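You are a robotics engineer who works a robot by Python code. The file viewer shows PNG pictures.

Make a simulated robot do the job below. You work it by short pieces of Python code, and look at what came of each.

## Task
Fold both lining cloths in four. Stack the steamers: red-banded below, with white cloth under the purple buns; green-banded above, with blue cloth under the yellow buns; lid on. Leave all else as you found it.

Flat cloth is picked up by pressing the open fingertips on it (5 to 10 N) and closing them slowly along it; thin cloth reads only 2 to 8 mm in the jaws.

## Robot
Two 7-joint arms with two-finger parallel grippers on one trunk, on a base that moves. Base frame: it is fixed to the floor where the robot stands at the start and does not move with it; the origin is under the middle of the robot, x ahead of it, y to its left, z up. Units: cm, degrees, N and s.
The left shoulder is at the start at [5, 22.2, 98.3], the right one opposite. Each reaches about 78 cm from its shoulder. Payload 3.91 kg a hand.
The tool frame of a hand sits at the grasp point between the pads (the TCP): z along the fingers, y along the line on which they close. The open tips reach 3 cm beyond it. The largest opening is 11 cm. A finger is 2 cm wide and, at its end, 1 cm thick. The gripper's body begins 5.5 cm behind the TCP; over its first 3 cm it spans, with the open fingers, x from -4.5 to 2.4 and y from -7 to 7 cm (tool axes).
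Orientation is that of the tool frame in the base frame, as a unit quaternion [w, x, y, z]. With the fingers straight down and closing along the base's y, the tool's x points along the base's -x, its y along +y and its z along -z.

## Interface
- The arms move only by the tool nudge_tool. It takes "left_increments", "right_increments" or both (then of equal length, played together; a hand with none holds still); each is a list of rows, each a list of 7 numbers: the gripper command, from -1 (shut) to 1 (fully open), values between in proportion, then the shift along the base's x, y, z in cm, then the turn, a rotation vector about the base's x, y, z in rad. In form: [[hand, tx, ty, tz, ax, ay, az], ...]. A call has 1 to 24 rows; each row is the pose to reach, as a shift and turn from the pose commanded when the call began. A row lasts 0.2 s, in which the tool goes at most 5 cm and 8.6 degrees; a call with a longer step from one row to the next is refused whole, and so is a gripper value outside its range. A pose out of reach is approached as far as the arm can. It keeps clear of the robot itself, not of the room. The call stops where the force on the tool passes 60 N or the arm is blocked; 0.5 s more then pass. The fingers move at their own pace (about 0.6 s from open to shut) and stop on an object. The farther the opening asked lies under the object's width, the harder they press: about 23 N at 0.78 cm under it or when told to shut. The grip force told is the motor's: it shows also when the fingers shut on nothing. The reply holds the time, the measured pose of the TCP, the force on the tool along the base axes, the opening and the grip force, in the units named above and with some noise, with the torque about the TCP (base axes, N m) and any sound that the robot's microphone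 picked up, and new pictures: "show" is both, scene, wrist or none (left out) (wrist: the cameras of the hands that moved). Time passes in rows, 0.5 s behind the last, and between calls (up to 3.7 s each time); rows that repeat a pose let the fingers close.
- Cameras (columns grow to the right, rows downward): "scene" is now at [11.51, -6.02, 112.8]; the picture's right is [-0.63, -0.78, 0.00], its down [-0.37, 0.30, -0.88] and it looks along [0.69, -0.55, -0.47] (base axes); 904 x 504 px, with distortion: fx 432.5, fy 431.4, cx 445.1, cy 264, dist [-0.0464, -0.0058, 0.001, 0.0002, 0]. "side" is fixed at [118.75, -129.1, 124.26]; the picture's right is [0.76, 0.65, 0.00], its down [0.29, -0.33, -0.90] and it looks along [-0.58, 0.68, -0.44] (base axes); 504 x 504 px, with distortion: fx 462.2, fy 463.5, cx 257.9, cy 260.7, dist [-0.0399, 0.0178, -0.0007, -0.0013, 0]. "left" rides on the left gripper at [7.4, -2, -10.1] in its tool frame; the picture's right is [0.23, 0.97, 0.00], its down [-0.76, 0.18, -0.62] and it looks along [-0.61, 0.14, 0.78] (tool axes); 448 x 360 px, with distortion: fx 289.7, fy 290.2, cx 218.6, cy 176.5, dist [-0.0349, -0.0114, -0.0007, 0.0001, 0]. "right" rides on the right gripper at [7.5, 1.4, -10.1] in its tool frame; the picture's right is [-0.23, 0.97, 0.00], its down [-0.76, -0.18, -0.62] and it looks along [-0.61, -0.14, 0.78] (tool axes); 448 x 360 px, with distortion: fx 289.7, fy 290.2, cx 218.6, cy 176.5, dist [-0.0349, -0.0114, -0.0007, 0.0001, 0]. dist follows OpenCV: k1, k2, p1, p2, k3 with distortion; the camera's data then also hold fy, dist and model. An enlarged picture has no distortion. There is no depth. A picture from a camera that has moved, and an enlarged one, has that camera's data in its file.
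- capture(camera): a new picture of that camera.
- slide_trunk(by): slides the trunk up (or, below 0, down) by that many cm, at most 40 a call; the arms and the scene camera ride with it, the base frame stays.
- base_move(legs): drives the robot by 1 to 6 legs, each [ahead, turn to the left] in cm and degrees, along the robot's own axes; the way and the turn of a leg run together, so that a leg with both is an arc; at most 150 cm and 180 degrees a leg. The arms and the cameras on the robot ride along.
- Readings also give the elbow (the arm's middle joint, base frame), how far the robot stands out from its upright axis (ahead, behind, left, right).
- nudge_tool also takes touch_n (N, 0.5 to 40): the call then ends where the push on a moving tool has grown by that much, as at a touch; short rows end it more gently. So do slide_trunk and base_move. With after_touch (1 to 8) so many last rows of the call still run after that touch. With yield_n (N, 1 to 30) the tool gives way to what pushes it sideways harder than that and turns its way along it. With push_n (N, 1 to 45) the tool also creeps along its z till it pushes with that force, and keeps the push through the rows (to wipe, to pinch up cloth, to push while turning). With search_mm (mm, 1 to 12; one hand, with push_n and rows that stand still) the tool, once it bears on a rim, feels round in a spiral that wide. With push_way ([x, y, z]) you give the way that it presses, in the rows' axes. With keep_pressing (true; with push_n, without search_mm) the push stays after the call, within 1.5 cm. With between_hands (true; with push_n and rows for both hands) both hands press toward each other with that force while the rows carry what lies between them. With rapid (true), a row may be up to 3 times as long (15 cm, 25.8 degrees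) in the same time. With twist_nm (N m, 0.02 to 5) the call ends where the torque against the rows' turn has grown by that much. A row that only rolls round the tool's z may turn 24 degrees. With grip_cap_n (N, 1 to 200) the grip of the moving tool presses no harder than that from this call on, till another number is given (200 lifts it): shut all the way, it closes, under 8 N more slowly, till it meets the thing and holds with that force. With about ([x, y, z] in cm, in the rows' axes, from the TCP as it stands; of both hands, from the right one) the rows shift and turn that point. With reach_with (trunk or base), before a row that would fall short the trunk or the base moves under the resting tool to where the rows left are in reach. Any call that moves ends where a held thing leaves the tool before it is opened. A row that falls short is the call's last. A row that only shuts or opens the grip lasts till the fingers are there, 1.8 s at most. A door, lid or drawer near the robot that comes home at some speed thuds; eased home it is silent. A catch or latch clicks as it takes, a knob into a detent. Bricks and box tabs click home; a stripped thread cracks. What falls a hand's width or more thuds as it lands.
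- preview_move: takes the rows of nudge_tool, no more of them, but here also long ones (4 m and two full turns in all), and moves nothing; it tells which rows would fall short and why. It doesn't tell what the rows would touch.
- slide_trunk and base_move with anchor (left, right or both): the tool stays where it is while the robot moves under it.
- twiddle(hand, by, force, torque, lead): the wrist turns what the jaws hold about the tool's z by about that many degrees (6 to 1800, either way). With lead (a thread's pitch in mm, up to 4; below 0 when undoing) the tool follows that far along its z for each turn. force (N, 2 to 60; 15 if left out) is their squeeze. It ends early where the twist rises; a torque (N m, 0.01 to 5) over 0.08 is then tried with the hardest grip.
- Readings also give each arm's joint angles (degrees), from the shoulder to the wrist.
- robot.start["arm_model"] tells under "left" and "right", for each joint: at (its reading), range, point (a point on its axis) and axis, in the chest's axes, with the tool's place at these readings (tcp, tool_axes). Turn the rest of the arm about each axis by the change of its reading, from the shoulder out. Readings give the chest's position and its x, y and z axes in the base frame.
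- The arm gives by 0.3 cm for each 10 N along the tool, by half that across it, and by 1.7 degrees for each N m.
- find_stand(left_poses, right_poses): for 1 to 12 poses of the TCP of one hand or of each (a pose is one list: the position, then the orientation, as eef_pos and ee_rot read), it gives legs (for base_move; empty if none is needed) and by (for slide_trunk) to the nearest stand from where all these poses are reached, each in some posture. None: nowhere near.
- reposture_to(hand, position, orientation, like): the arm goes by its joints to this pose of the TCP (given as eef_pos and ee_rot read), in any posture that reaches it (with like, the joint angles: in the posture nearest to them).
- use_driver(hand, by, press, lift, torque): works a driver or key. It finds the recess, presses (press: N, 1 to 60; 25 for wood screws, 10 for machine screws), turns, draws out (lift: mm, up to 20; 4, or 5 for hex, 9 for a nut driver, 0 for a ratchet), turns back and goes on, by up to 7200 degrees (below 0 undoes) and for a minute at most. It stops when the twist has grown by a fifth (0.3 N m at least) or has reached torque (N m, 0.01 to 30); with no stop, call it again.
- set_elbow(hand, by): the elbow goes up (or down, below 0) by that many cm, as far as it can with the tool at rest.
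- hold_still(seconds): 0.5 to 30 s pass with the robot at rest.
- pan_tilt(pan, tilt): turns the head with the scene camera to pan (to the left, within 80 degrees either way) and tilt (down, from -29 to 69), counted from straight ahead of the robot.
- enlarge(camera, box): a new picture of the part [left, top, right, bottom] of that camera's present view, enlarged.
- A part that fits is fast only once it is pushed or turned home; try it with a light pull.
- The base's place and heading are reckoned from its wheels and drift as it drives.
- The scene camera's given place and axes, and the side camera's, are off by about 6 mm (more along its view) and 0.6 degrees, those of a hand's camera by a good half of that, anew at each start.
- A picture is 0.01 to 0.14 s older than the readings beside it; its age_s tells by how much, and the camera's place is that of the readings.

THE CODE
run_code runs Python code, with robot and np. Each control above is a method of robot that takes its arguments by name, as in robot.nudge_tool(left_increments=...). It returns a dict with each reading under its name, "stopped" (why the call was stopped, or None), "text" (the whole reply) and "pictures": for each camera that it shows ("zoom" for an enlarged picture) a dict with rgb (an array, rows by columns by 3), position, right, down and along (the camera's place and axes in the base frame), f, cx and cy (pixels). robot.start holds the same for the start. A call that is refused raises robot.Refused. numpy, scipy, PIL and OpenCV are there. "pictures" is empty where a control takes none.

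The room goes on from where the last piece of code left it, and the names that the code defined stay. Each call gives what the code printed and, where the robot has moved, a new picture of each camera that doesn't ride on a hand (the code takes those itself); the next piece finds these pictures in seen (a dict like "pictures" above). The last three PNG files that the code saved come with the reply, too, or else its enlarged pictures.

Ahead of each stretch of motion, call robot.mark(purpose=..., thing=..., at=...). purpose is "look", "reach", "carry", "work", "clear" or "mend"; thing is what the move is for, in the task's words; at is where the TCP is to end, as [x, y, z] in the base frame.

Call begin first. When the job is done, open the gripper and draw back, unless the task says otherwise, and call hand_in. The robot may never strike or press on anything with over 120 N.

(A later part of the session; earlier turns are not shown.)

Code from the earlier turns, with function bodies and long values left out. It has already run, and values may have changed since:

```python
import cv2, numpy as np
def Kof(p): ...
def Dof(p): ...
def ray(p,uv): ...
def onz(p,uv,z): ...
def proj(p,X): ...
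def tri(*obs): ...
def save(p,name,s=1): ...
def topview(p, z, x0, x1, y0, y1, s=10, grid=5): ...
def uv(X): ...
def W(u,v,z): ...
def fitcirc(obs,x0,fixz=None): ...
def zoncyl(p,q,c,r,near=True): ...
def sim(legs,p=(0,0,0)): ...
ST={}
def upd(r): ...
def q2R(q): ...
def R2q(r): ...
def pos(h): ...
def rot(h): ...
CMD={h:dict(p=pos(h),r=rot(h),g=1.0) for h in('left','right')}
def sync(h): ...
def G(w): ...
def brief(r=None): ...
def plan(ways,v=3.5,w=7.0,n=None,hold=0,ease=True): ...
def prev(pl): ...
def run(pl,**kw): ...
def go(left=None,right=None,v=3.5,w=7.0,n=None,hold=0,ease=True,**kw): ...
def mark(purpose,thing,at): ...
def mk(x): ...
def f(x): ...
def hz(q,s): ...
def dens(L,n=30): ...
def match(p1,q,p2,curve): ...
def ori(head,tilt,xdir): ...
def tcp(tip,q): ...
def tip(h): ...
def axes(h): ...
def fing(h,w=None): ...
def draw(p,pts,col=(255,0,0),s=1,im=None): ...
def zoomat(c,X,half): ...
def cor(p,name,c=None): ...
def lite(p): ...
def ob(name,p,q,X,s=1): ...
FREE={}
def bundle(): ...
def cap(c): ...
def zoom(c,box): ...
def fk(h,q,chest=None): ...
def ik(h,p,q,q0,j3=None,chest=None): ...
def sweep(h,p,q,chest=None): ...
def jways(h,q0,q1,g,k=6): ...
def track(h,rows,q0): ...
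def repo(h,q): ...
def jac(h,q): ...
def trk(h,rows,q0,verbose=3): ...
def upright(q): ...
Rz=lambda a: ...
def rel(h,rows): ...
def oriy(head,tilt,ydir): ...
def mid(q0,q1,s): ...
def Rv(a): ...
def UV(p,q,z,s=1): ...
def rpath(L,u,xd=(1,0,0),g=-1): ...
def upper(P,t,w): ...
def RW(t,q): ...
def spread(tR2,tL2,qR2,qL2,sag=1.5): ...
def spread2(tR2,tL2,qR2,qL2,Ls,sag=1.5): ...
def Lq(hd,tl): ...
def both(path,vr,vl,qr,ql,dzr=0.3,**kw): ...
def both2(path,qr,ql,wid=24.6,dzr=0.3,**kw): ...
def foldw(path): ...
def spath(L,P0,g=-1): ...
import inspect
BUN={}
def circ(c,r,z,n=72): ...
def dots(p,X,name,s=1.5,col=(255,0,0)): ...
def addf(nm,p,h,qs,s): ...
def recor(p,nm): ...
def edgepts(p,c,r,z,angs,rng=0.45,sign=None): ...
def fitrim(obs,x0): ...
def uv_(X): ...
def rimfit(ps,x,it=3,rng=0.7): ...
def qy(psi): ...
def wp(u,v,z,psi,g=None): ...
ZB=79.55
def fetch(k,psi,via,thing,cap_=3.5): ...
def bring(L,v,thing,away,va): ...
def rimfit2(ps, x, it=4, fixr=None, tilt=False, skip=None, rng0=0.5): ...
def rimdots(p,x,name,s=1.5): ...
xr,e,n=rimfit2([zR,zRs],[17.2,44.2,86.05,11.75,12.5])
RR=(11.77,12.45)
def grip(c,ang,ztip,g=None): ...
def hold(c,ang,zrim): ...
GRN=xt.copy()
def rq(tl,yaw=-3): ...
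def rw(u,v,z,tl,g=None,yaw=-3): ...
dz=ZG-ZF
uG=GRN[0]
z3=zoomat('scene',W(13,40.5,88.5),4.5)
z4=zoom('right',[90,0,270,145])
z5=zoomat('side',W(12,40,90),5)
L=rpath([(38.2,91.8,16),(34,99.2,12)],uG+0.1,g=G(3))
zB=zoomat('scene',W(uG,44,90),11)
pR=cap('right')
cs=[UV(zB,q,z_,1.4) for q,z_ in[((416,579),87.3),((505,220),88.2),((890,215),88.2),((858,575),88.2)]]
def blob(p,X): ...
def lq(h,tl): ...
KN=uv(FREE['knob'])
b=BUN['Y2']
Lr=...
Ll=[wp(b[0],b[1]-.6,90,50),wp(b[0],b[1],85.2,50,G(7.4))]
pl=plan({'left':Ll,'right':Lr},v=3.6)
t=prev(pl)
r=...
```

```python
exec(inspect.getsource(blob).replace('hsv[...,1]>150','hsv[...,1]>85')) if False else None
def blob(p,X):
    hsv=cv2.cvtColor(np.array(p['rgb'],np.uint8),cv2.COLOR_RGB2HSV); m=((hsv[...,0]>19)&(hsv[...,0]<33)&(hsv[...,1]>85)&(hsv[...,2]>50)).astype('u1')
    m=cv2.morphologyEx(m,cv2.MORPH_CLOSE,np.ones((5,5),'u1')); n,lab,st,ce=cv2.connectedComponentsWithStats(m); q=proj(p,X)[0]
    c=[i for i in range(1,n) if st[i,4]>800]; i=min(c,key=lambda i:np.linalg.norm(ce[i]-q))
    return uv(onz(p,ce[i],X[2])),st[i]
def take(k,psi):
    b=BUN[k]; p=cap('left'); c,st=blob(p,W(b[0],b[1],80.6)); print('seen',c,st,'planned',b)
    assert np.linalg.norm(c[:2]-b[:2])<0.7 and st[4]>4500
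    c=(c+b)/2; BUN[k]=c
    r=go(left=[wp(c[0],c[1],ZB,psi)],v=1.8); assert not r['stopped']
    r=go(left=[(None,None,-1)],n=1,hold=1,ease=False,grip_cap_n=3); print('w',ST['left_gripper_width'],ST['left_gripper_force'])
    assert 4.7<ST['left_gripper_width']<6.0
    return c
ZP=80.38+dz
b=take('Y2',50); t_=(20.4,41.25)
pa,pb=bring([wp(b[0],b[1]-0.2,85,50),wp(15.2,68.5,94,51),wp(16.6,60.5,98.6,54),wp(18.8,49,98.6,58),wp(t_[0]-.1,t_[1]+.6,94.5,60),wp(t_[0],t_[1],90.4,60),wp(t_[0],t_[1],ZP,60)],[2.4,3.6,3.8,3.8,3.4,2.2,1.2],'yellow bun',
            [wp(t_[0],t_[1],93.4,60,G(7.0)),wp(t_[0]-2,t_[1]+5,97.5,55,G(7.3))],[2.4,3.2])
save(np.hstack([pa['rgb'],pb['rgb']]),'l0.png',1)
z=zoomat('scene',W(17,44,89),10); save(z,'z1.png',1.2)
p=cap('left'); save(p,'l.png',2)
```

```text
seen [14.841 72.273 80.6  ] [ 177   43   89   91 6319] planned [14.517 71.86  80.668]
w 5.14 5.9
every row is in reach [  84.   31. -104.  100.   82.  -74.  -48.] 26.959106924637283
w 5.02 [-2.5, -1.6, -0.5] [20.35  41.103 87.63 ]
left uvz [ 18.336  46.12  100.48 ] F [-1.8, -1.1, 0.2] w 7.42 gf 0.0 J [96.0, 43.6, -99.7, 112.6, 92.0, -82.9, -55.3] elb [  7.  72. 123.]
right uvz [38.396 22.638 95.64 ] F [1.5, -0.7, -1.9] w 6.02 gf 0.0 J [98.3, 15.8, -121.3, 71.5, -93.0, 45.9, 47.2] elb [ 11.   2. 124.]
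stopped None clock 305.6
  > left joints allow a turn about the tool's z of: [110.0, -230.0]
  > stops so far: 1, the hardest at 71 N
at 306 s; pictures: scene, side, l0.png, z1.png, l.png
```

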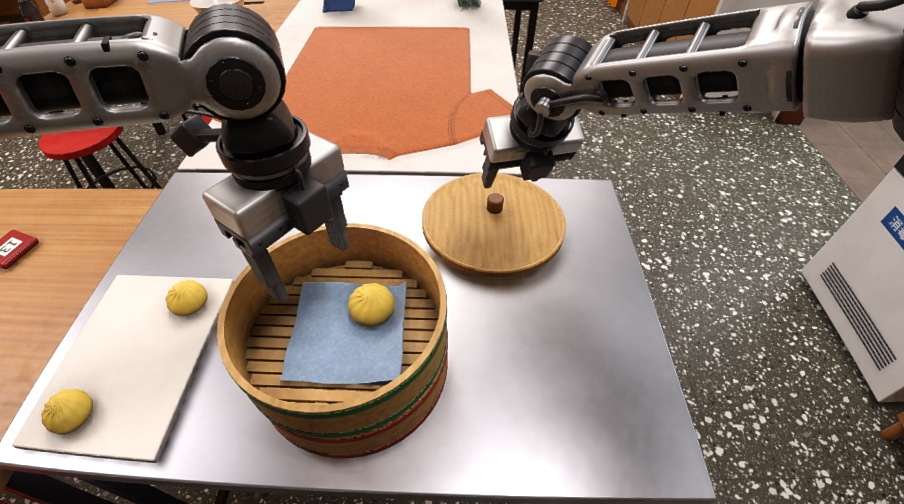

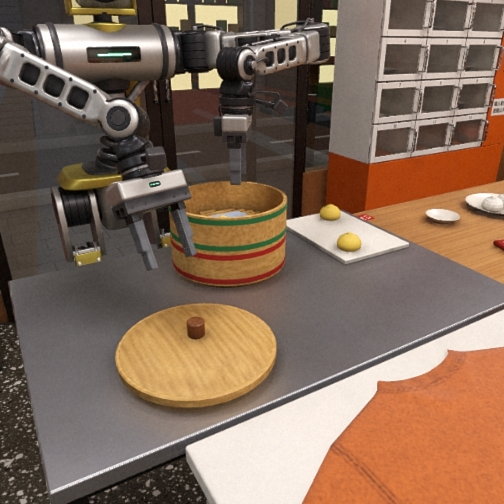

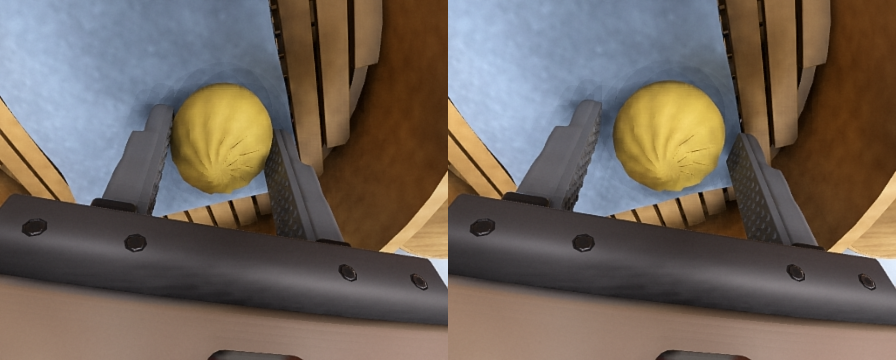

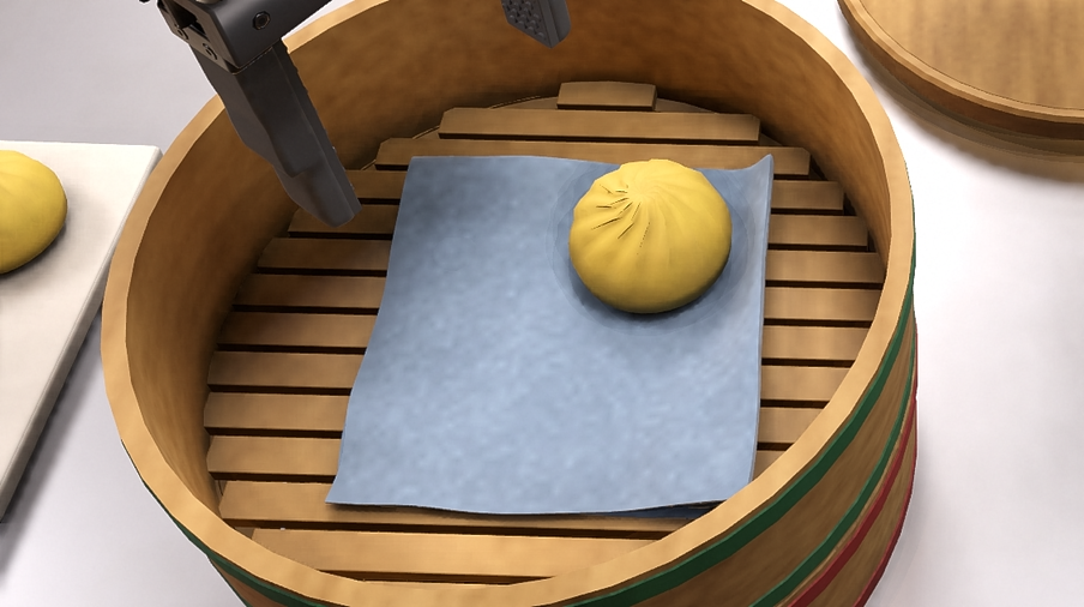

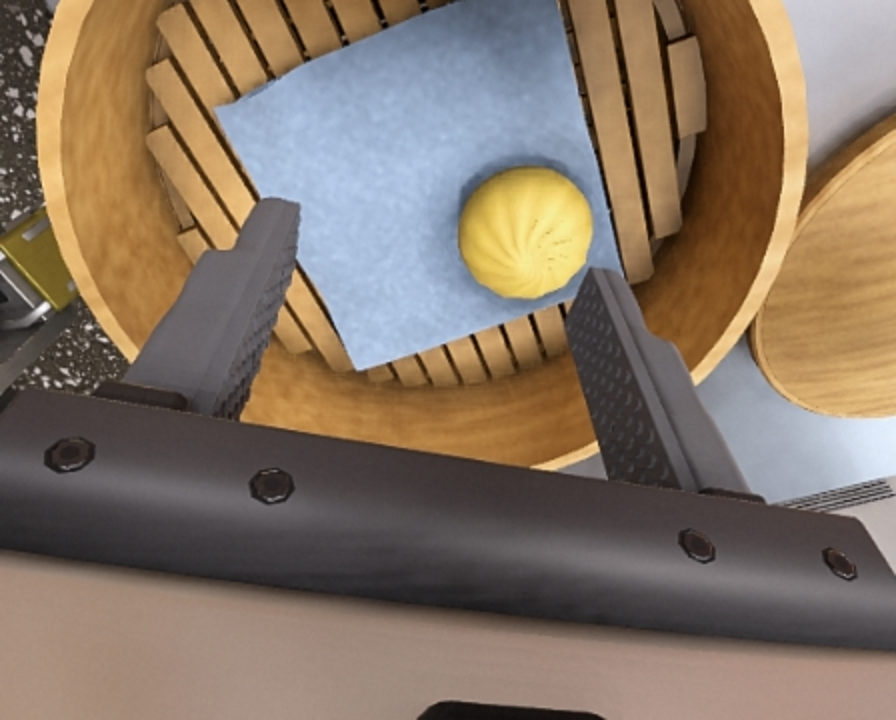

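```python
def over(k,psi,via):
    b=BUN[k]; L=via+[wp(b[0],b[1],85.2,psi,G(7.4))]
    pl=plan({'left':L},v=[3.9]*len(via)+[2.8]); t=prev(pl); q,mg=trk('left',pl['left'],ST['left_joint angles'],0); print(t[:200],q.round(0),mg)
    assert 'every row' in t
    mark('reach','yellow bun',tcp((b[0],b[1],ZB),qy(psi))); r=run(pl); assert not r['stopped'],r['stopped']
over('Y1',48,[wp(13.5,61,97.5,52,G(7.4)),wp(8.9,77,90.5,48)])
b=take('Y1',48); t_=(13.85,41.3)
pa,pb=bring([wp(b[0],b[1]-0.3,84,48),wp(9.2,73.5,93,46),wp(10.9,61,98.6,42),wp(12.8,49,98.6,37),wp(t_[0]-.1,t_[1]+.6,94.5,35),wp(t_[0],t_[1],90.4,35),wp(t_[0],t_[1],ZP,35)],[2.4,3.6,3.8,3.8,3.4,2.2,1.2],'yellow bun',
            [wp(t_[0],t_[1],93.4,35,G(7.0)),wp(t_[0]+2,t_[1]+5,97.5,45,G(7.3))],[2.4,3.2])
save(np.hstack([pa['rgb'],pb['rgb']]),'l0.png',1)
z=zoomat('scene',W(17,44,89),10); save(z,'z1.png',1.2)
p=cap('left'); save(p,'l.png',2)
```

```text
every row is in reach [  89.   96. -115.  106.   82.  -64. -119.] 20.068092590808007
seen [ 8.576 80.259 80.6  ] [ 179   42   89   92 6360] planned [ 8.192 79.802 80.735]
w 4.93 6.6
every row is in reach [  81.   35. -103.  115.   76.  -77.  -62.] 13.968564213570005
w 4.91 [-1.0, -2.2, -1.0] [13.769 41.125 87.61 ]
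left uvz [ 15.817  46.185 100.49 ] F [-2.0, -1.8, -0.5] w 7.22 gf 0.0 J [91.9, 45.8, -94.5, 118.2, 90.1, -86.6, -61.5] elb [  6.  73. 121.]
right uvz [38.396 22.638 95.64 ] F [1.8, -0.3, -1.9] w 6.02 gf 0.0 J [98.4, 15.9, -121.1, 71.6, -93.0, 46.1, 47.1] elb [ 11.   2. 124.]
stopped None clock 320.1
  > left joints allow a turn about the tool's z of: [110.0, -230.0]
  > stops so far: 1, the hardest at 71 N
at 320 s; pictures: scene, side, l0.png, z1.png, l.png
```

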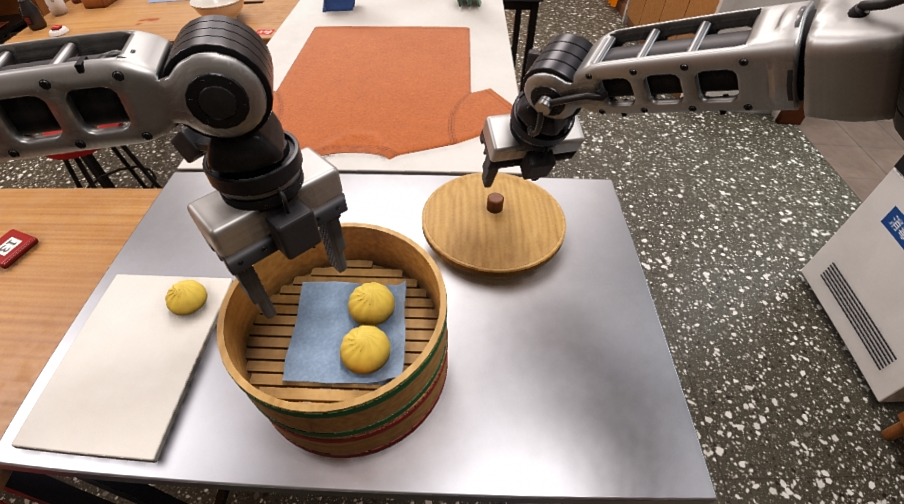

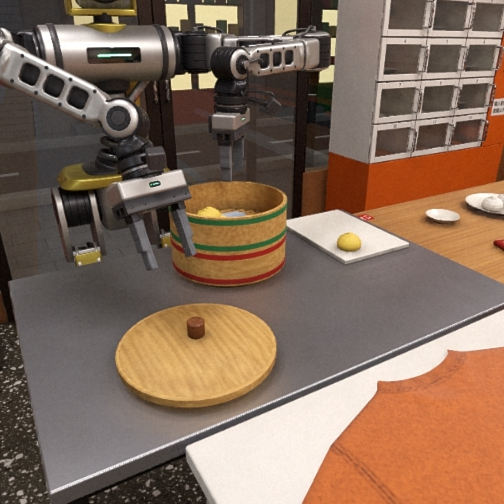

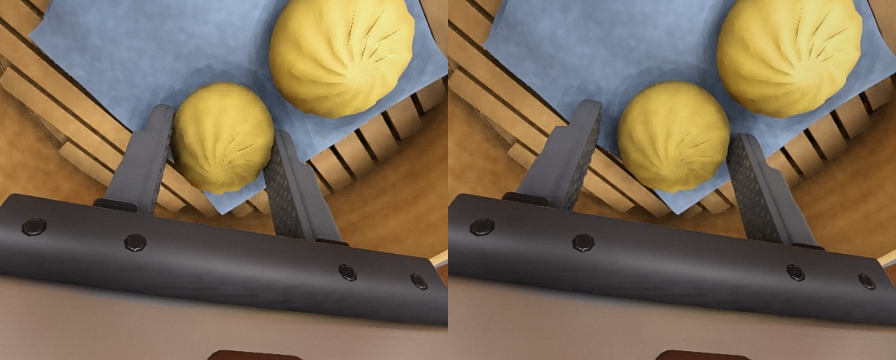

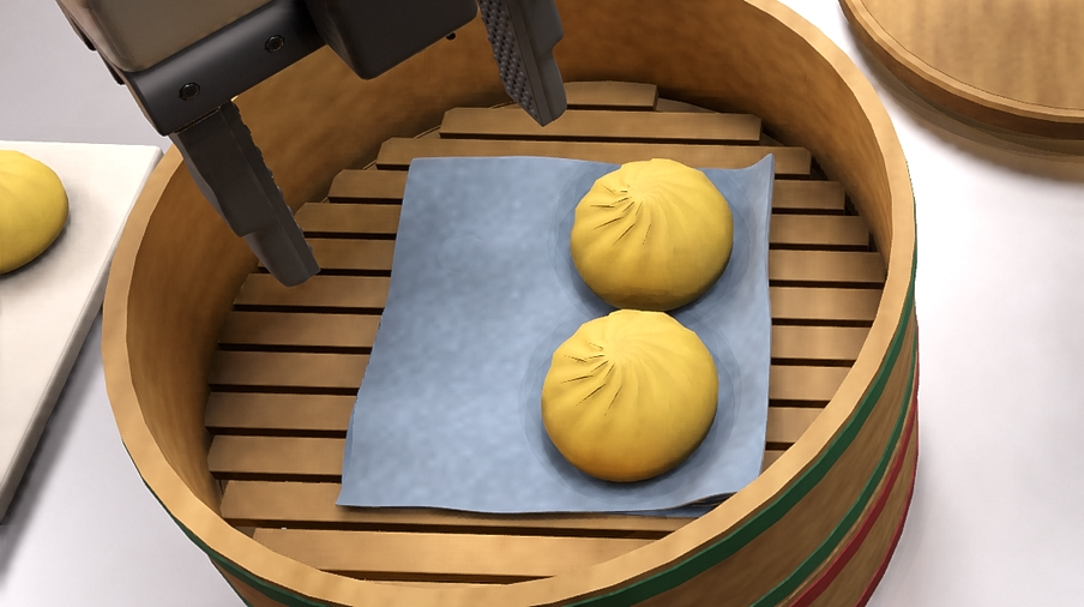

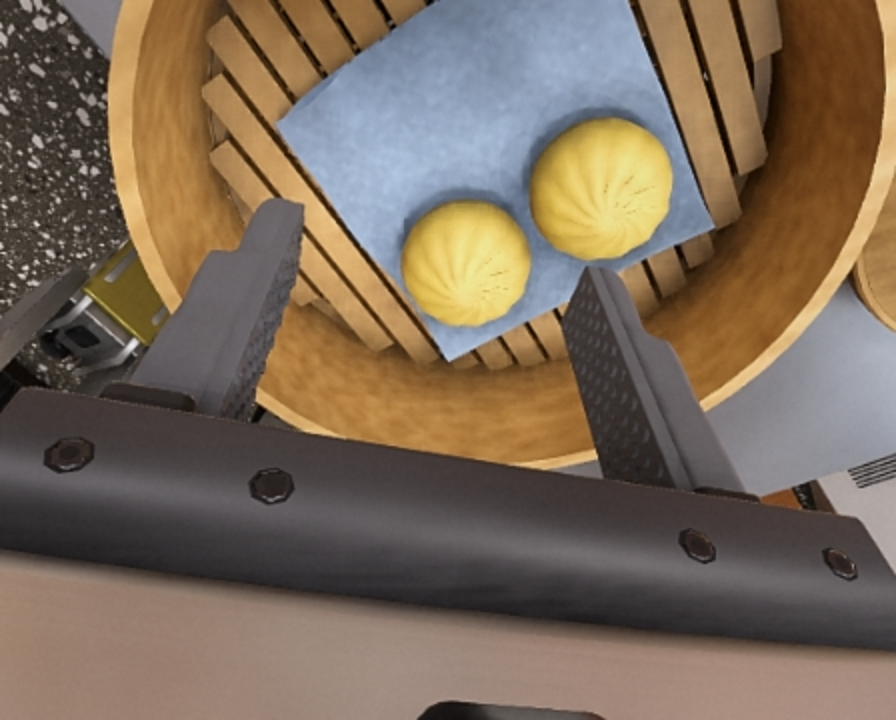

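```python
def take(k,psi):
    b=BUN[k]; p=cap('left'); c,st=blob(p,W(b[0],b[1],80.6)); print('seen',c,st,'planned',b)
    assert np.linalg.norm(c[:2]-b[:2])<0.9 and st[4]>4500
    c=(c+b)/2; BUN[k]=c
    r=go(left=[wp(c[0],c[1],ZB,psi)],v=1.8); assert not r['stopped']
    r=go(left=[(None,None,G(4.85))],n=1,hold=1,ease=False,grip_cap_n=3); print('w',ST['left_gripper_width'],ST['left_gripper_force'])
    assert 4.7<ST['left_gripper_width']<5.6
    return c
over('Y3',78,[wp(21,59,97.5,62,G(7.4)),wp(25.5,69,91,76)])
b=take('Y3',78); t_=(17.15,47.0)
pa,pb=bring([wp(b[0],b[1]-0.2,85,78),wp(25,68,94,80),wp(22.3,60.5,98.6,84),wp(19.2,52,98.4,88),wp(t_[0]+.1,t_[1]+.5,94.5,90),wp(t_[0],t_[1],90.4,90),wp(t_[0],t_[1],ZP,90)],[2.4,3.6,3.8,3.8,3.4,2.2,1.2],'yellow bun',
            [wp(t_[0],t_[1],93.4,90,G(7.0)),wp(t_[0]-.5,t_[1]+6,98.5,88,G(7.3)),wp(13,72,100,80,G(7.3))],[2.4,3.2,3.8])
save(np.hstack([pa['rgb'],pb['rgb']]),'l0.png',1)
z=zoomat('scene',W(17,44,89),11); save(z,'z1.png',1.4)
pR=cap('right'); dots(pR,[FREE['knob']],'r.png',2)
```

```text
every row is in reach [ 79.  60. -99.  77.  89. -70. -83.] 26.276686618515555
seen [26.454 71.381 80.6  ] [ 179   48   89   90 6243] planned [26.307 71.06  80.568]
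w 5.26 1.9
every row is in reach [  81.   44. -101.  112.   77.  -77.  -19.] 26.5236239279197
w 5.23 [-2.0, -1.8, 2.4] [17.107 46.91  87.56 ]
left uvz [ 12.975  71.892 103.02 ] F [-1.8, -1.6, -1.0] w 7.23 gf 0.0 J [92.3, 88.9, -89.9, 115.0, 91.5, -92.1, -72.8] elb [-14.  83. 121.]
right uvz [38.409 22.632 95.63 ] F [0.7, -0.6, -3.2] w 6.02 gf 0.0 J [98.3, 15.8, -121.1, 71.5, -93.1, 46.0, 47.2] elb [ 11.   2. 124.]
stopped None clock 338.7
  > left joints allow a turn about the tool's z of: [100.0, -240.0]
  > stops so far: 1, the hardest at 71 N
at 339 s; pictures: scene, side, l0.png, z1.png, r.png
```

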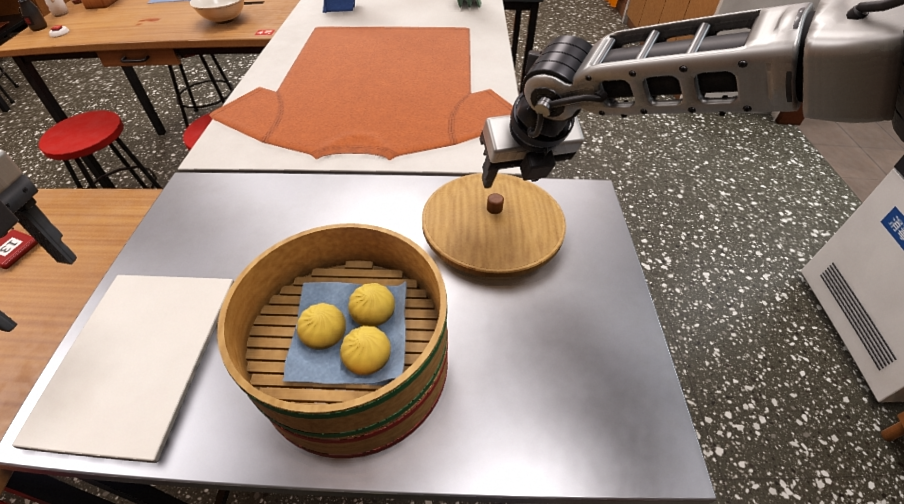

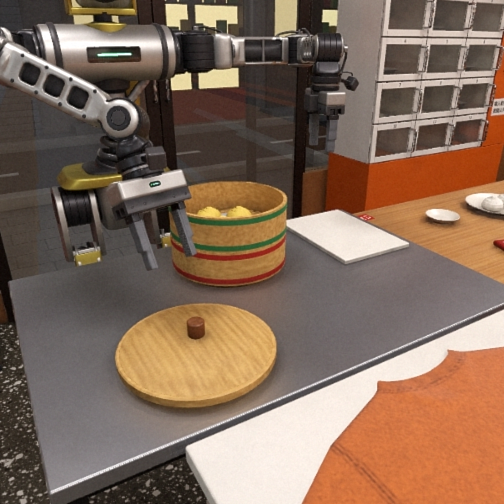

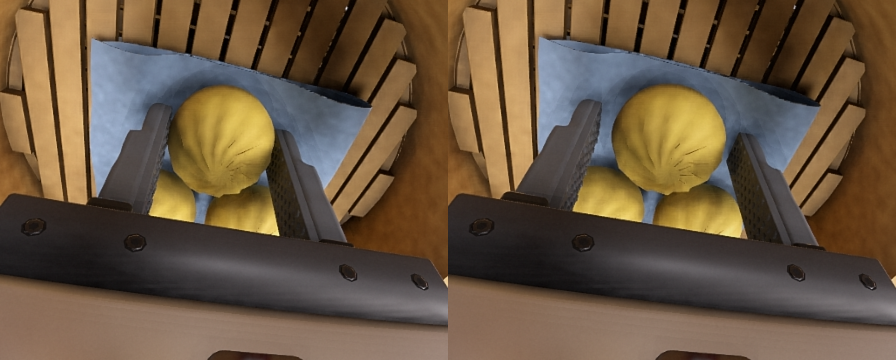

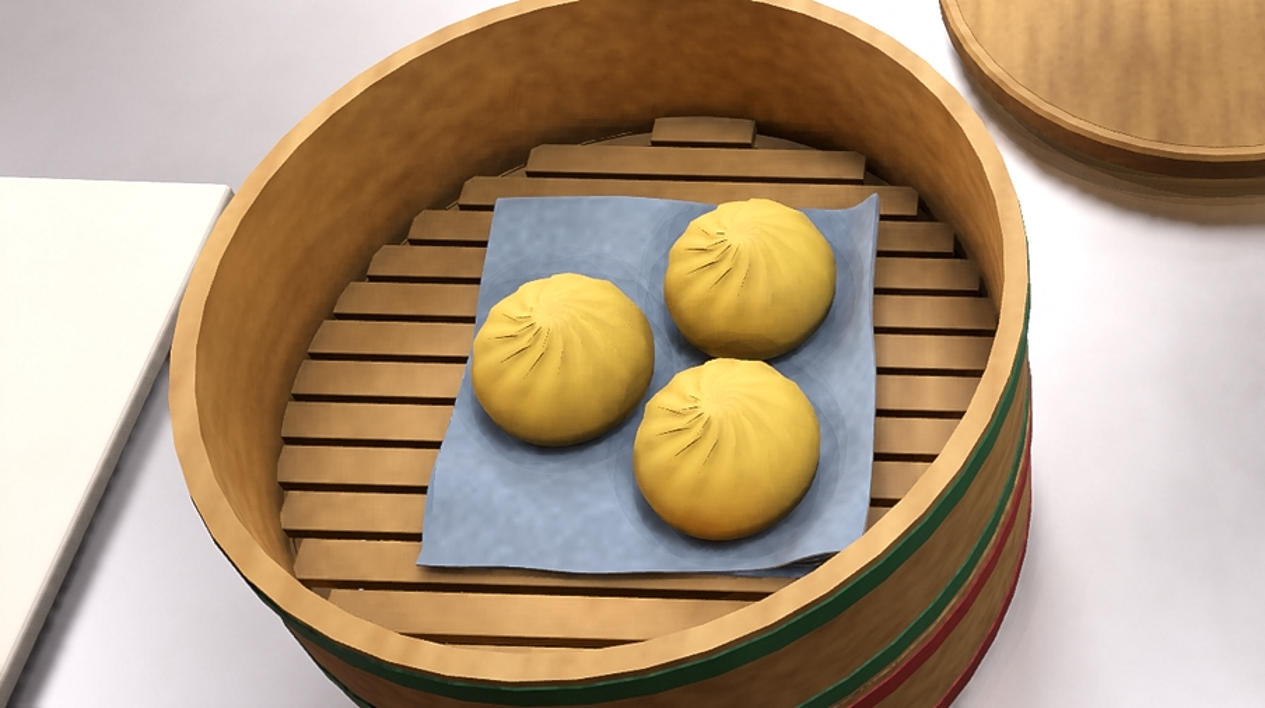

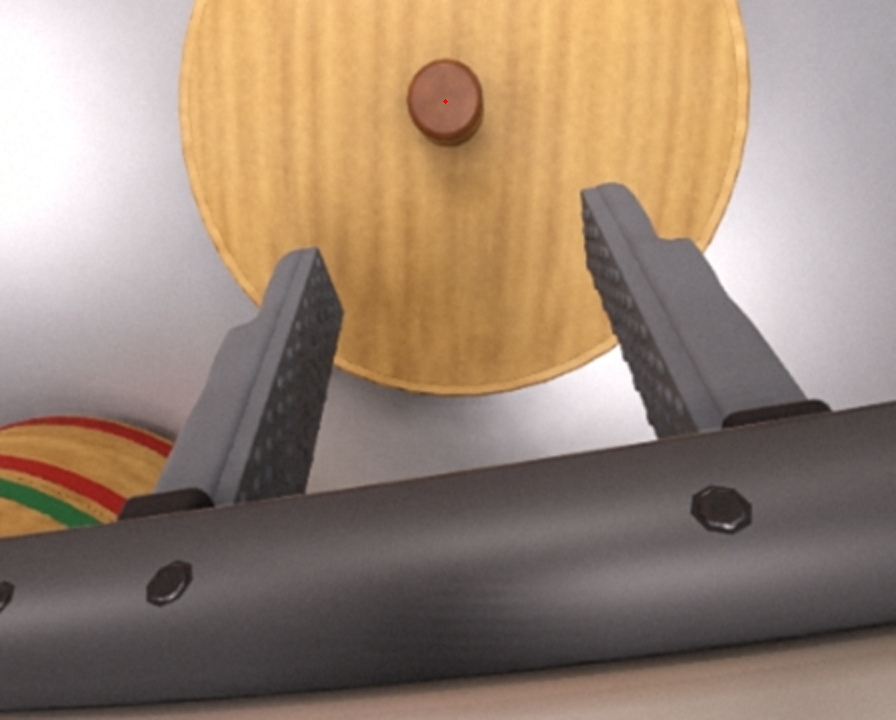

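```python
zLid=zoomat('side',W(KN[0],KN[1],82),15); zLid1=zoomat('scene',W(KN[0],KN[1],82),12)
zk=zoomat('side',W(KN[0],KN[1],83.5),3.5)
ang=np.linspace(0,2*np.pi,24,endpoint=False)
dots(zk,[W(KN[0]+1.35*np.cos(a),KN[1]+1.35*np.sin(a),z_) for a in ang for z_ in(84.55,82.3)],'z1.png',2)
xl,e,n=rimfit2([zLid,zLid1],[KN[0],KN[1],80.9,12.3,12.45],rng0=0.6); print(xl,e,n)
dots(zLid,np.vstack([circ(KN,12.45,80.7,48),circ(KN,12.45,79.0,48)]),'z2.png',2)
zG1=zoomat('scene',W(xr[0],xr[1],90),16); zG=zoomat('side',W(xr[0],xr[1],88),15)
GRN,e,n=rimfit2([zG1,zG],GRN,fixr=RR,tilt=True); print('green',GRN,e,n)
qK=lq(13,26); zK=np.array([np.sin(np.radians(26))*np.cos(np.radians(13)),np.sin(np.radians(26))*np.sin(np.radians(13)),-np.cos(np.radians(26))])
TK=np.array([KN[0],KN[1],83.5])+0.67*zK; print(TK)
L=[(tcp(TK-4.2*zK,qK),qK,G(5)),(tcp(TK,qK),qK,G(5))]
pl=plan({'right':L},v=[2.8,1.4]); print(prev(pl)[:400]); print(trk('right',pl['right'],ST['right_joint angles'],0))
```

```text
[44.66  24.205 81.005 11.709 12.618  0.     0.   ] 0.082 147
green [17.07  44.29  93.401 11.77  12.45  -0.006  0.   ] 0.034 165
[45.101 24.259 82.898]
every row is in reach
(array([  77.202,   -1.357, -115.   ,   28.272,  -83.706,   42.349,
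         20.713]), np.float64(21.64349601641071))
at 339 s; pictures: scene, side, z1.png, z2.png
```

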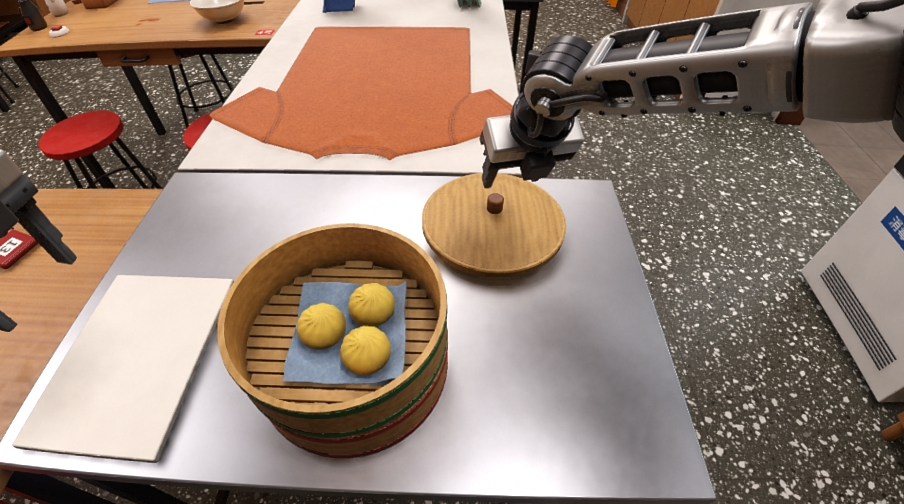

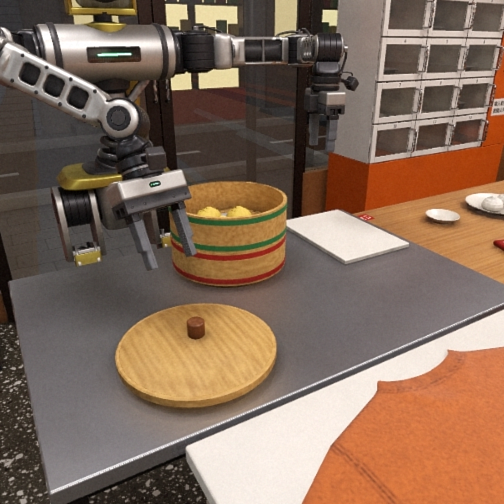

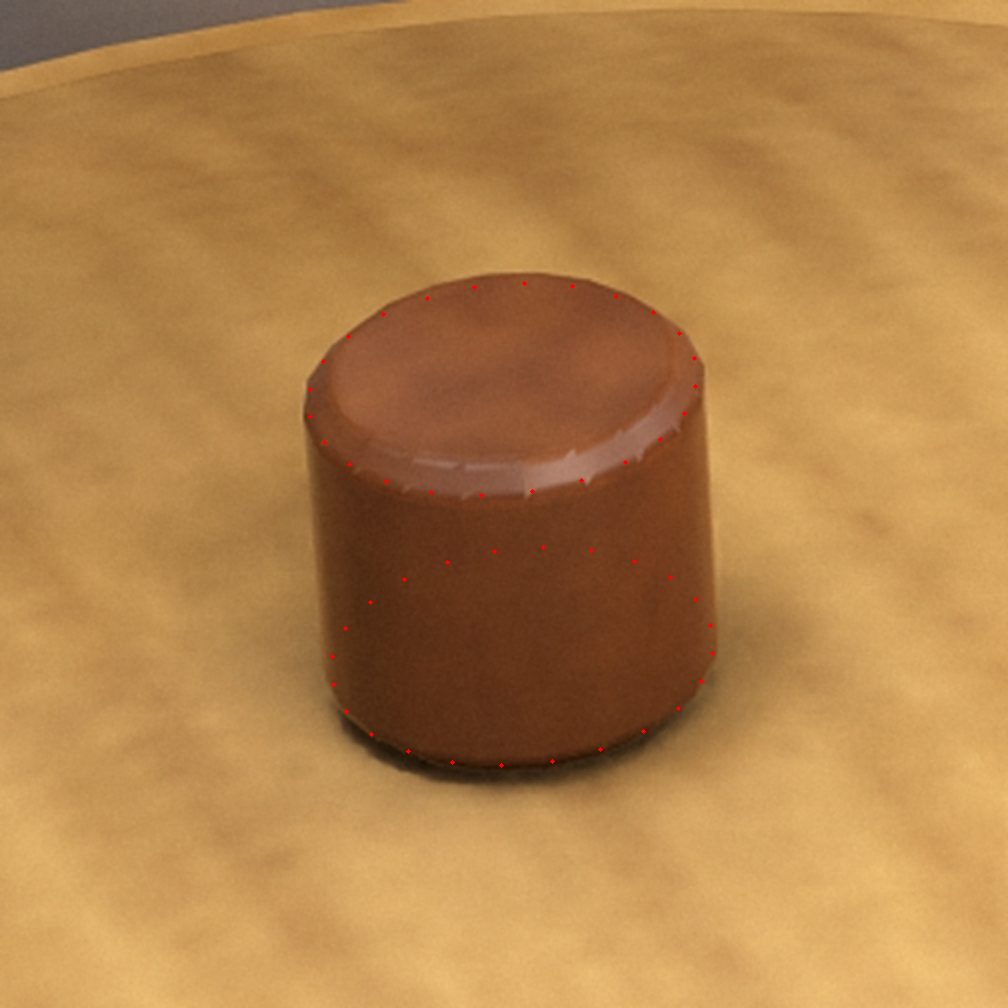

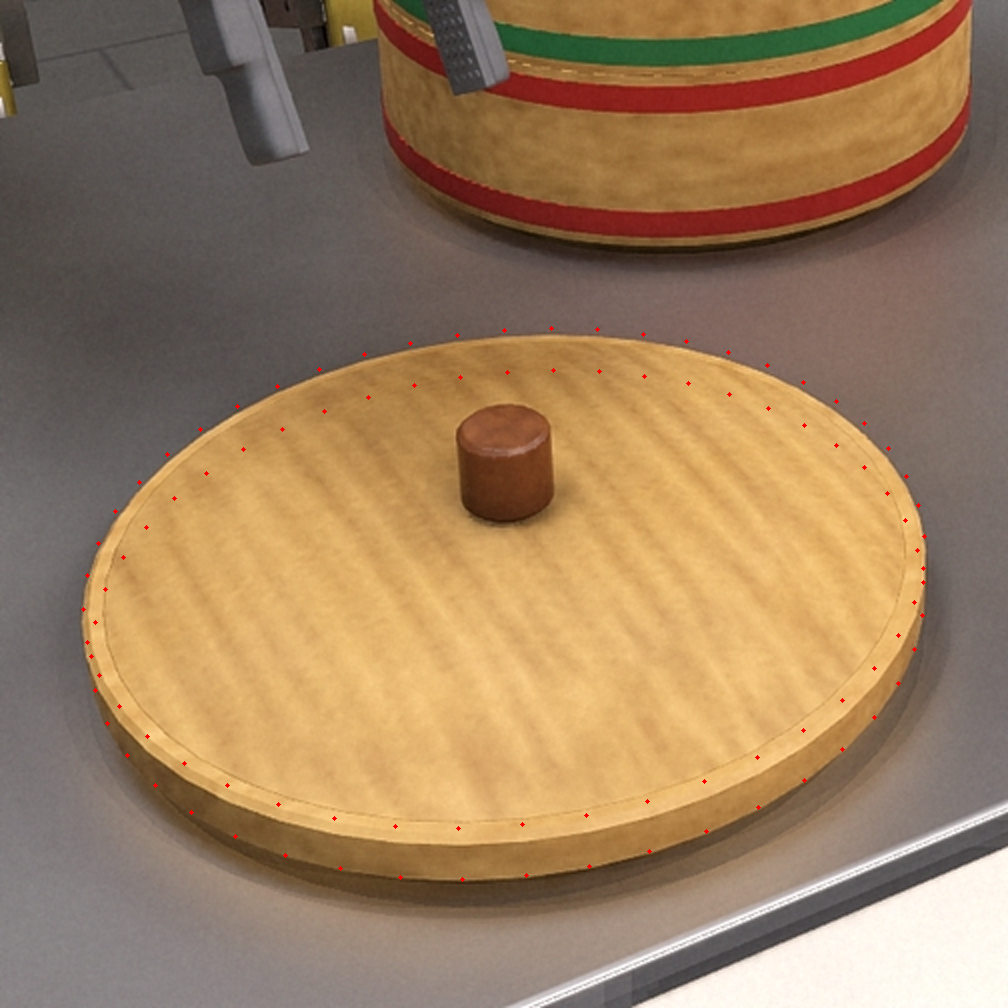

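```python
def knobseen(p,z=84.69):
    im=np.array(p['rgb'],np.uint8); hsv=cv2.cvtColor(im,cv2.COLOR_RGB2HSV)
    m=((hsv[...,0]<12)&(hsv[...,1]>95)&(hsv[...,2]<185)&(hsv[...,2]>50)).astype('u1'); m=cv2.morphologyEx(m,cv2.MORPH_OPEN,np.ones((5,5),'u1'))
    n,lab,st,ce=cv2.connectedComponentsWithStats(m); q=proj(p,W(KN[0],KN[1],z))[0]
    i=min([i for i in range(1,n) if st[i,4]>500],key=lambda i:np.linalg.norm(ce[i]-q)); return uv(onz(p,ce[i],z)),st[i]
mark('reach','lid',L[-1][0])
r=go(right=L[:1],v=2.6,grip_cap_n=200); assert not r['stopped']
pR=cap('right'); dots(pR,[FREE['knob']],'r.png',2); c,st=knobseen(pR,84.3); print(c,st,KN)
assert np.linalg.norm(c[:2]-KN[:2])<0.6
r=go(right=L[1:],n=4,touch_n=10); print(r['stopped'],tip('right'),TK)
assert np.linalg.norm(tip('right')-TK)<0.5
r=go(right=[(None,None,-1)],n=1,hold=1,ease=False); print(ST['right_gripper_width'],ST['right_gripper_force'],ST['right_contact_force'])
assert 2.2<ST['right_gripper_width']<3.1
Ck=rot('right').inv().apply(FREE['knob']-pos('right')); print('knob top in tool',Ck)
mark('carry','lid',W(GRN[0],GRN[1],99.1)-(Rz(30)*qK).apply(Ck))
r=go(right=[(tcp(TK+[-0.8,-0.1,6],qK),qK,None)],v=1.8); brief(r)
zl=zoomat('side',W(KN[0],KN[1],88),15); save(zl,'z2.png',2)
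```

```text
[44.567 24.523 84.3  ] [ 204   71   39   50 1117] [44.814 24.193 84.694]
None [45.018 24.206 82.843] [45.101 24.259 82.898]
2.67 23.7 [-0.4, 0.0, -0.3]
knob top in tool [0.649 0.007 1.245]
left uvz [ 12.966  71.888 103.   ] F [0.0, -1.2, 0.3] w 7.23 gf 0.1 J [92.3, 88.9, -89.9, 115.0, 91.4, -92.1, -72.7] elb [-14.  83. 121.]
right uvz [42.838 23.878 91.55 ] F [0.1, -1.1, -1.9] w 2.67 gf 23.0 J [87.5, 6.5, -116.7, 48.0, -88.4, 45.4, 32.8] elb [ 12.   7. 119.]
stopped None clock 344.5
  > right joints allow a turn about the tool's z of: [140.0, -200.0]
  > stops so far: 1, the hardest at 71 N
at 345 s; pictures: scene, side, r.png, z2.png
```

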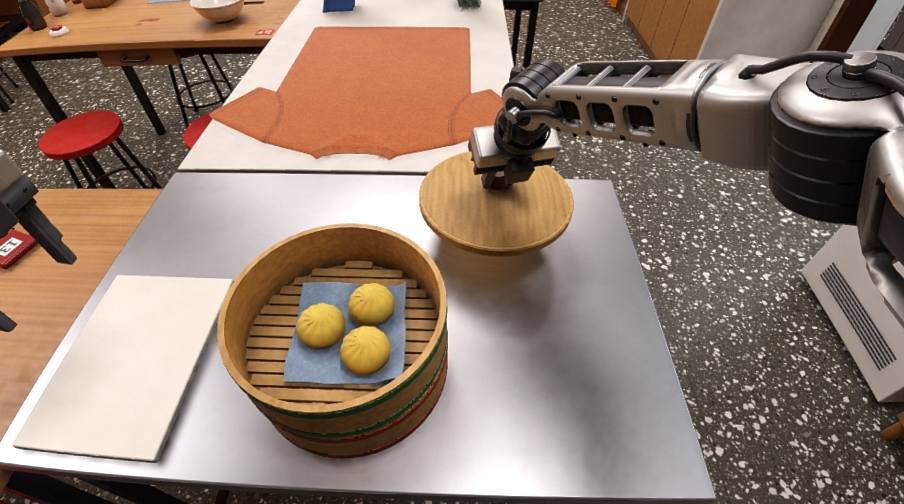

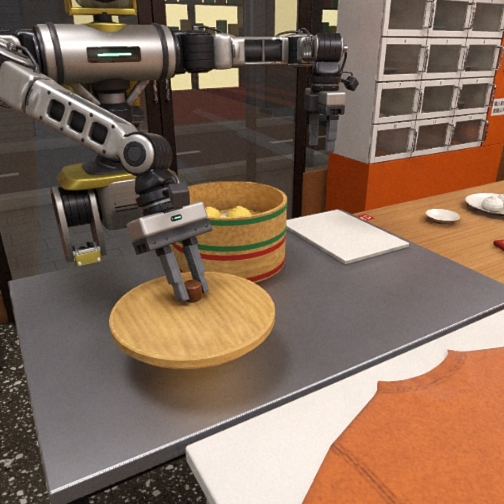

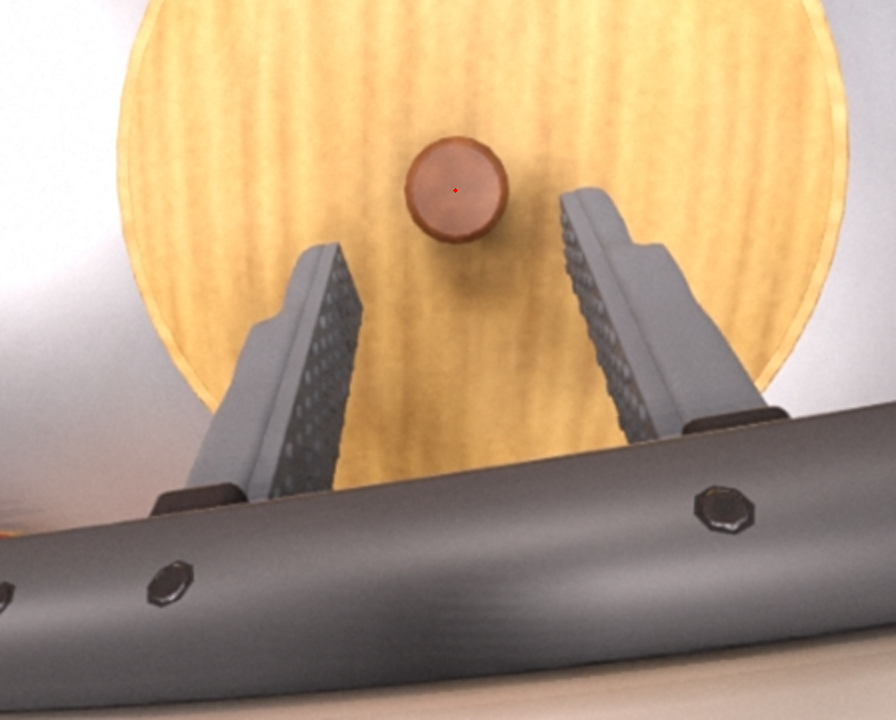

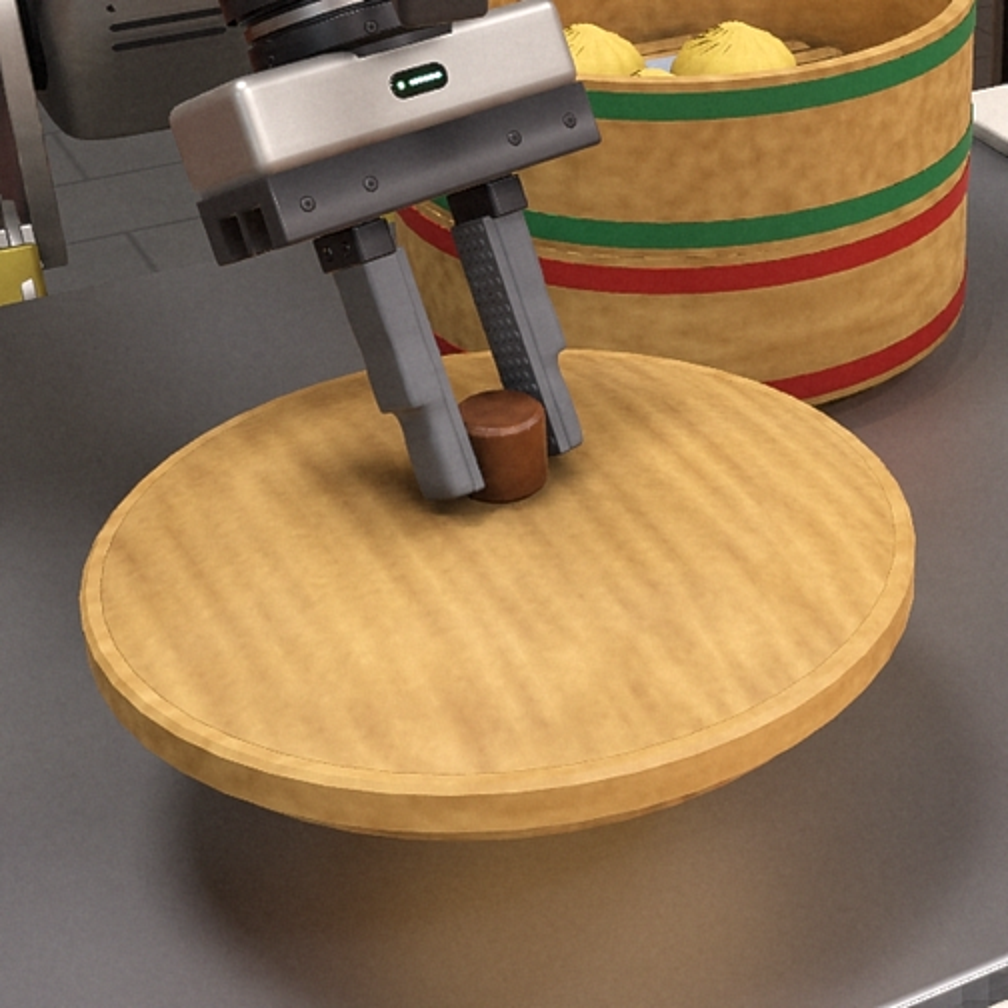

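```python
def lid(u,v,z,yaw): q=Rz(yaw)*qK; return (W(u,v,z)-q.apply(Ck),q,None)
L=[lid(41.8,25.7,98.8,2),lid(36.3,29.8,103.2,9),lid(25,38.3,103.6,21),lid(18.2,43.4,102.7,29),lid(GRN[0],GRN[1],101.4,30)]
pl=plan({'right':L},v=[3,3.2,3.3,2.8,1.5],w=5); t=prev(pl); print(t[:400]); print(trk('right',pl['right'],ST['right_joint angles'],0))
assert 'every row' in t
r=run(pl); brief(r)
c=uv_(pos('right')+rot('right').apply(Ck)); print('knob top by arm',c)
zs=zoomat('side',W(GRN[0],GRN[1],94),15); z=zoomat('scene',W(GRN[0],GRN[1],94),16)
pts=np.vstack([circ(c,12.45,c[2]-4.5,48),circ(c,12.45,c[2]-5.69,48),circ(GRN,12.45,93.4,48),circ(c,1.38,c[2]-.14,12)])
dots(zs,pts,'z2.png',2); dots(z,pts,'z1.png',1.5)
```

```text
every row is in reach
(array([ 110.755,   -1.303, -111.04 ,  102.351,  -98.547,   51.913,
         65.44 ]), np.float64(21.69717258562275))
left uvz [ 12.966  71.888 102.99 ] F [-0.2, -1.2, 0.1] w 7.23 gf 0.1 J [92.3, 88.9, -89.9, 115.0, 91.4, -92.1, -72.7] elb [-14.  83. 121.]
right uvz [ 16.139  43.507 102.21 ] F [0.3, -0.2, -1.1] w 2.67 gf 23.0 J [111.8, -1.6, -112.0, 102.9, -98.5, 50.7, 65.9] elb [ 10.  11. 131.]
stopped None clock 348.3
  > right joints allow a turn about the tool's z of: [110.0, -240.0]
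  > stops so far: 1, the hardest at 71 N
knob top by arm [ 16.968  44.279 101.381]
at 348 s; pictures: scene, side, z2.png, z1.png
```

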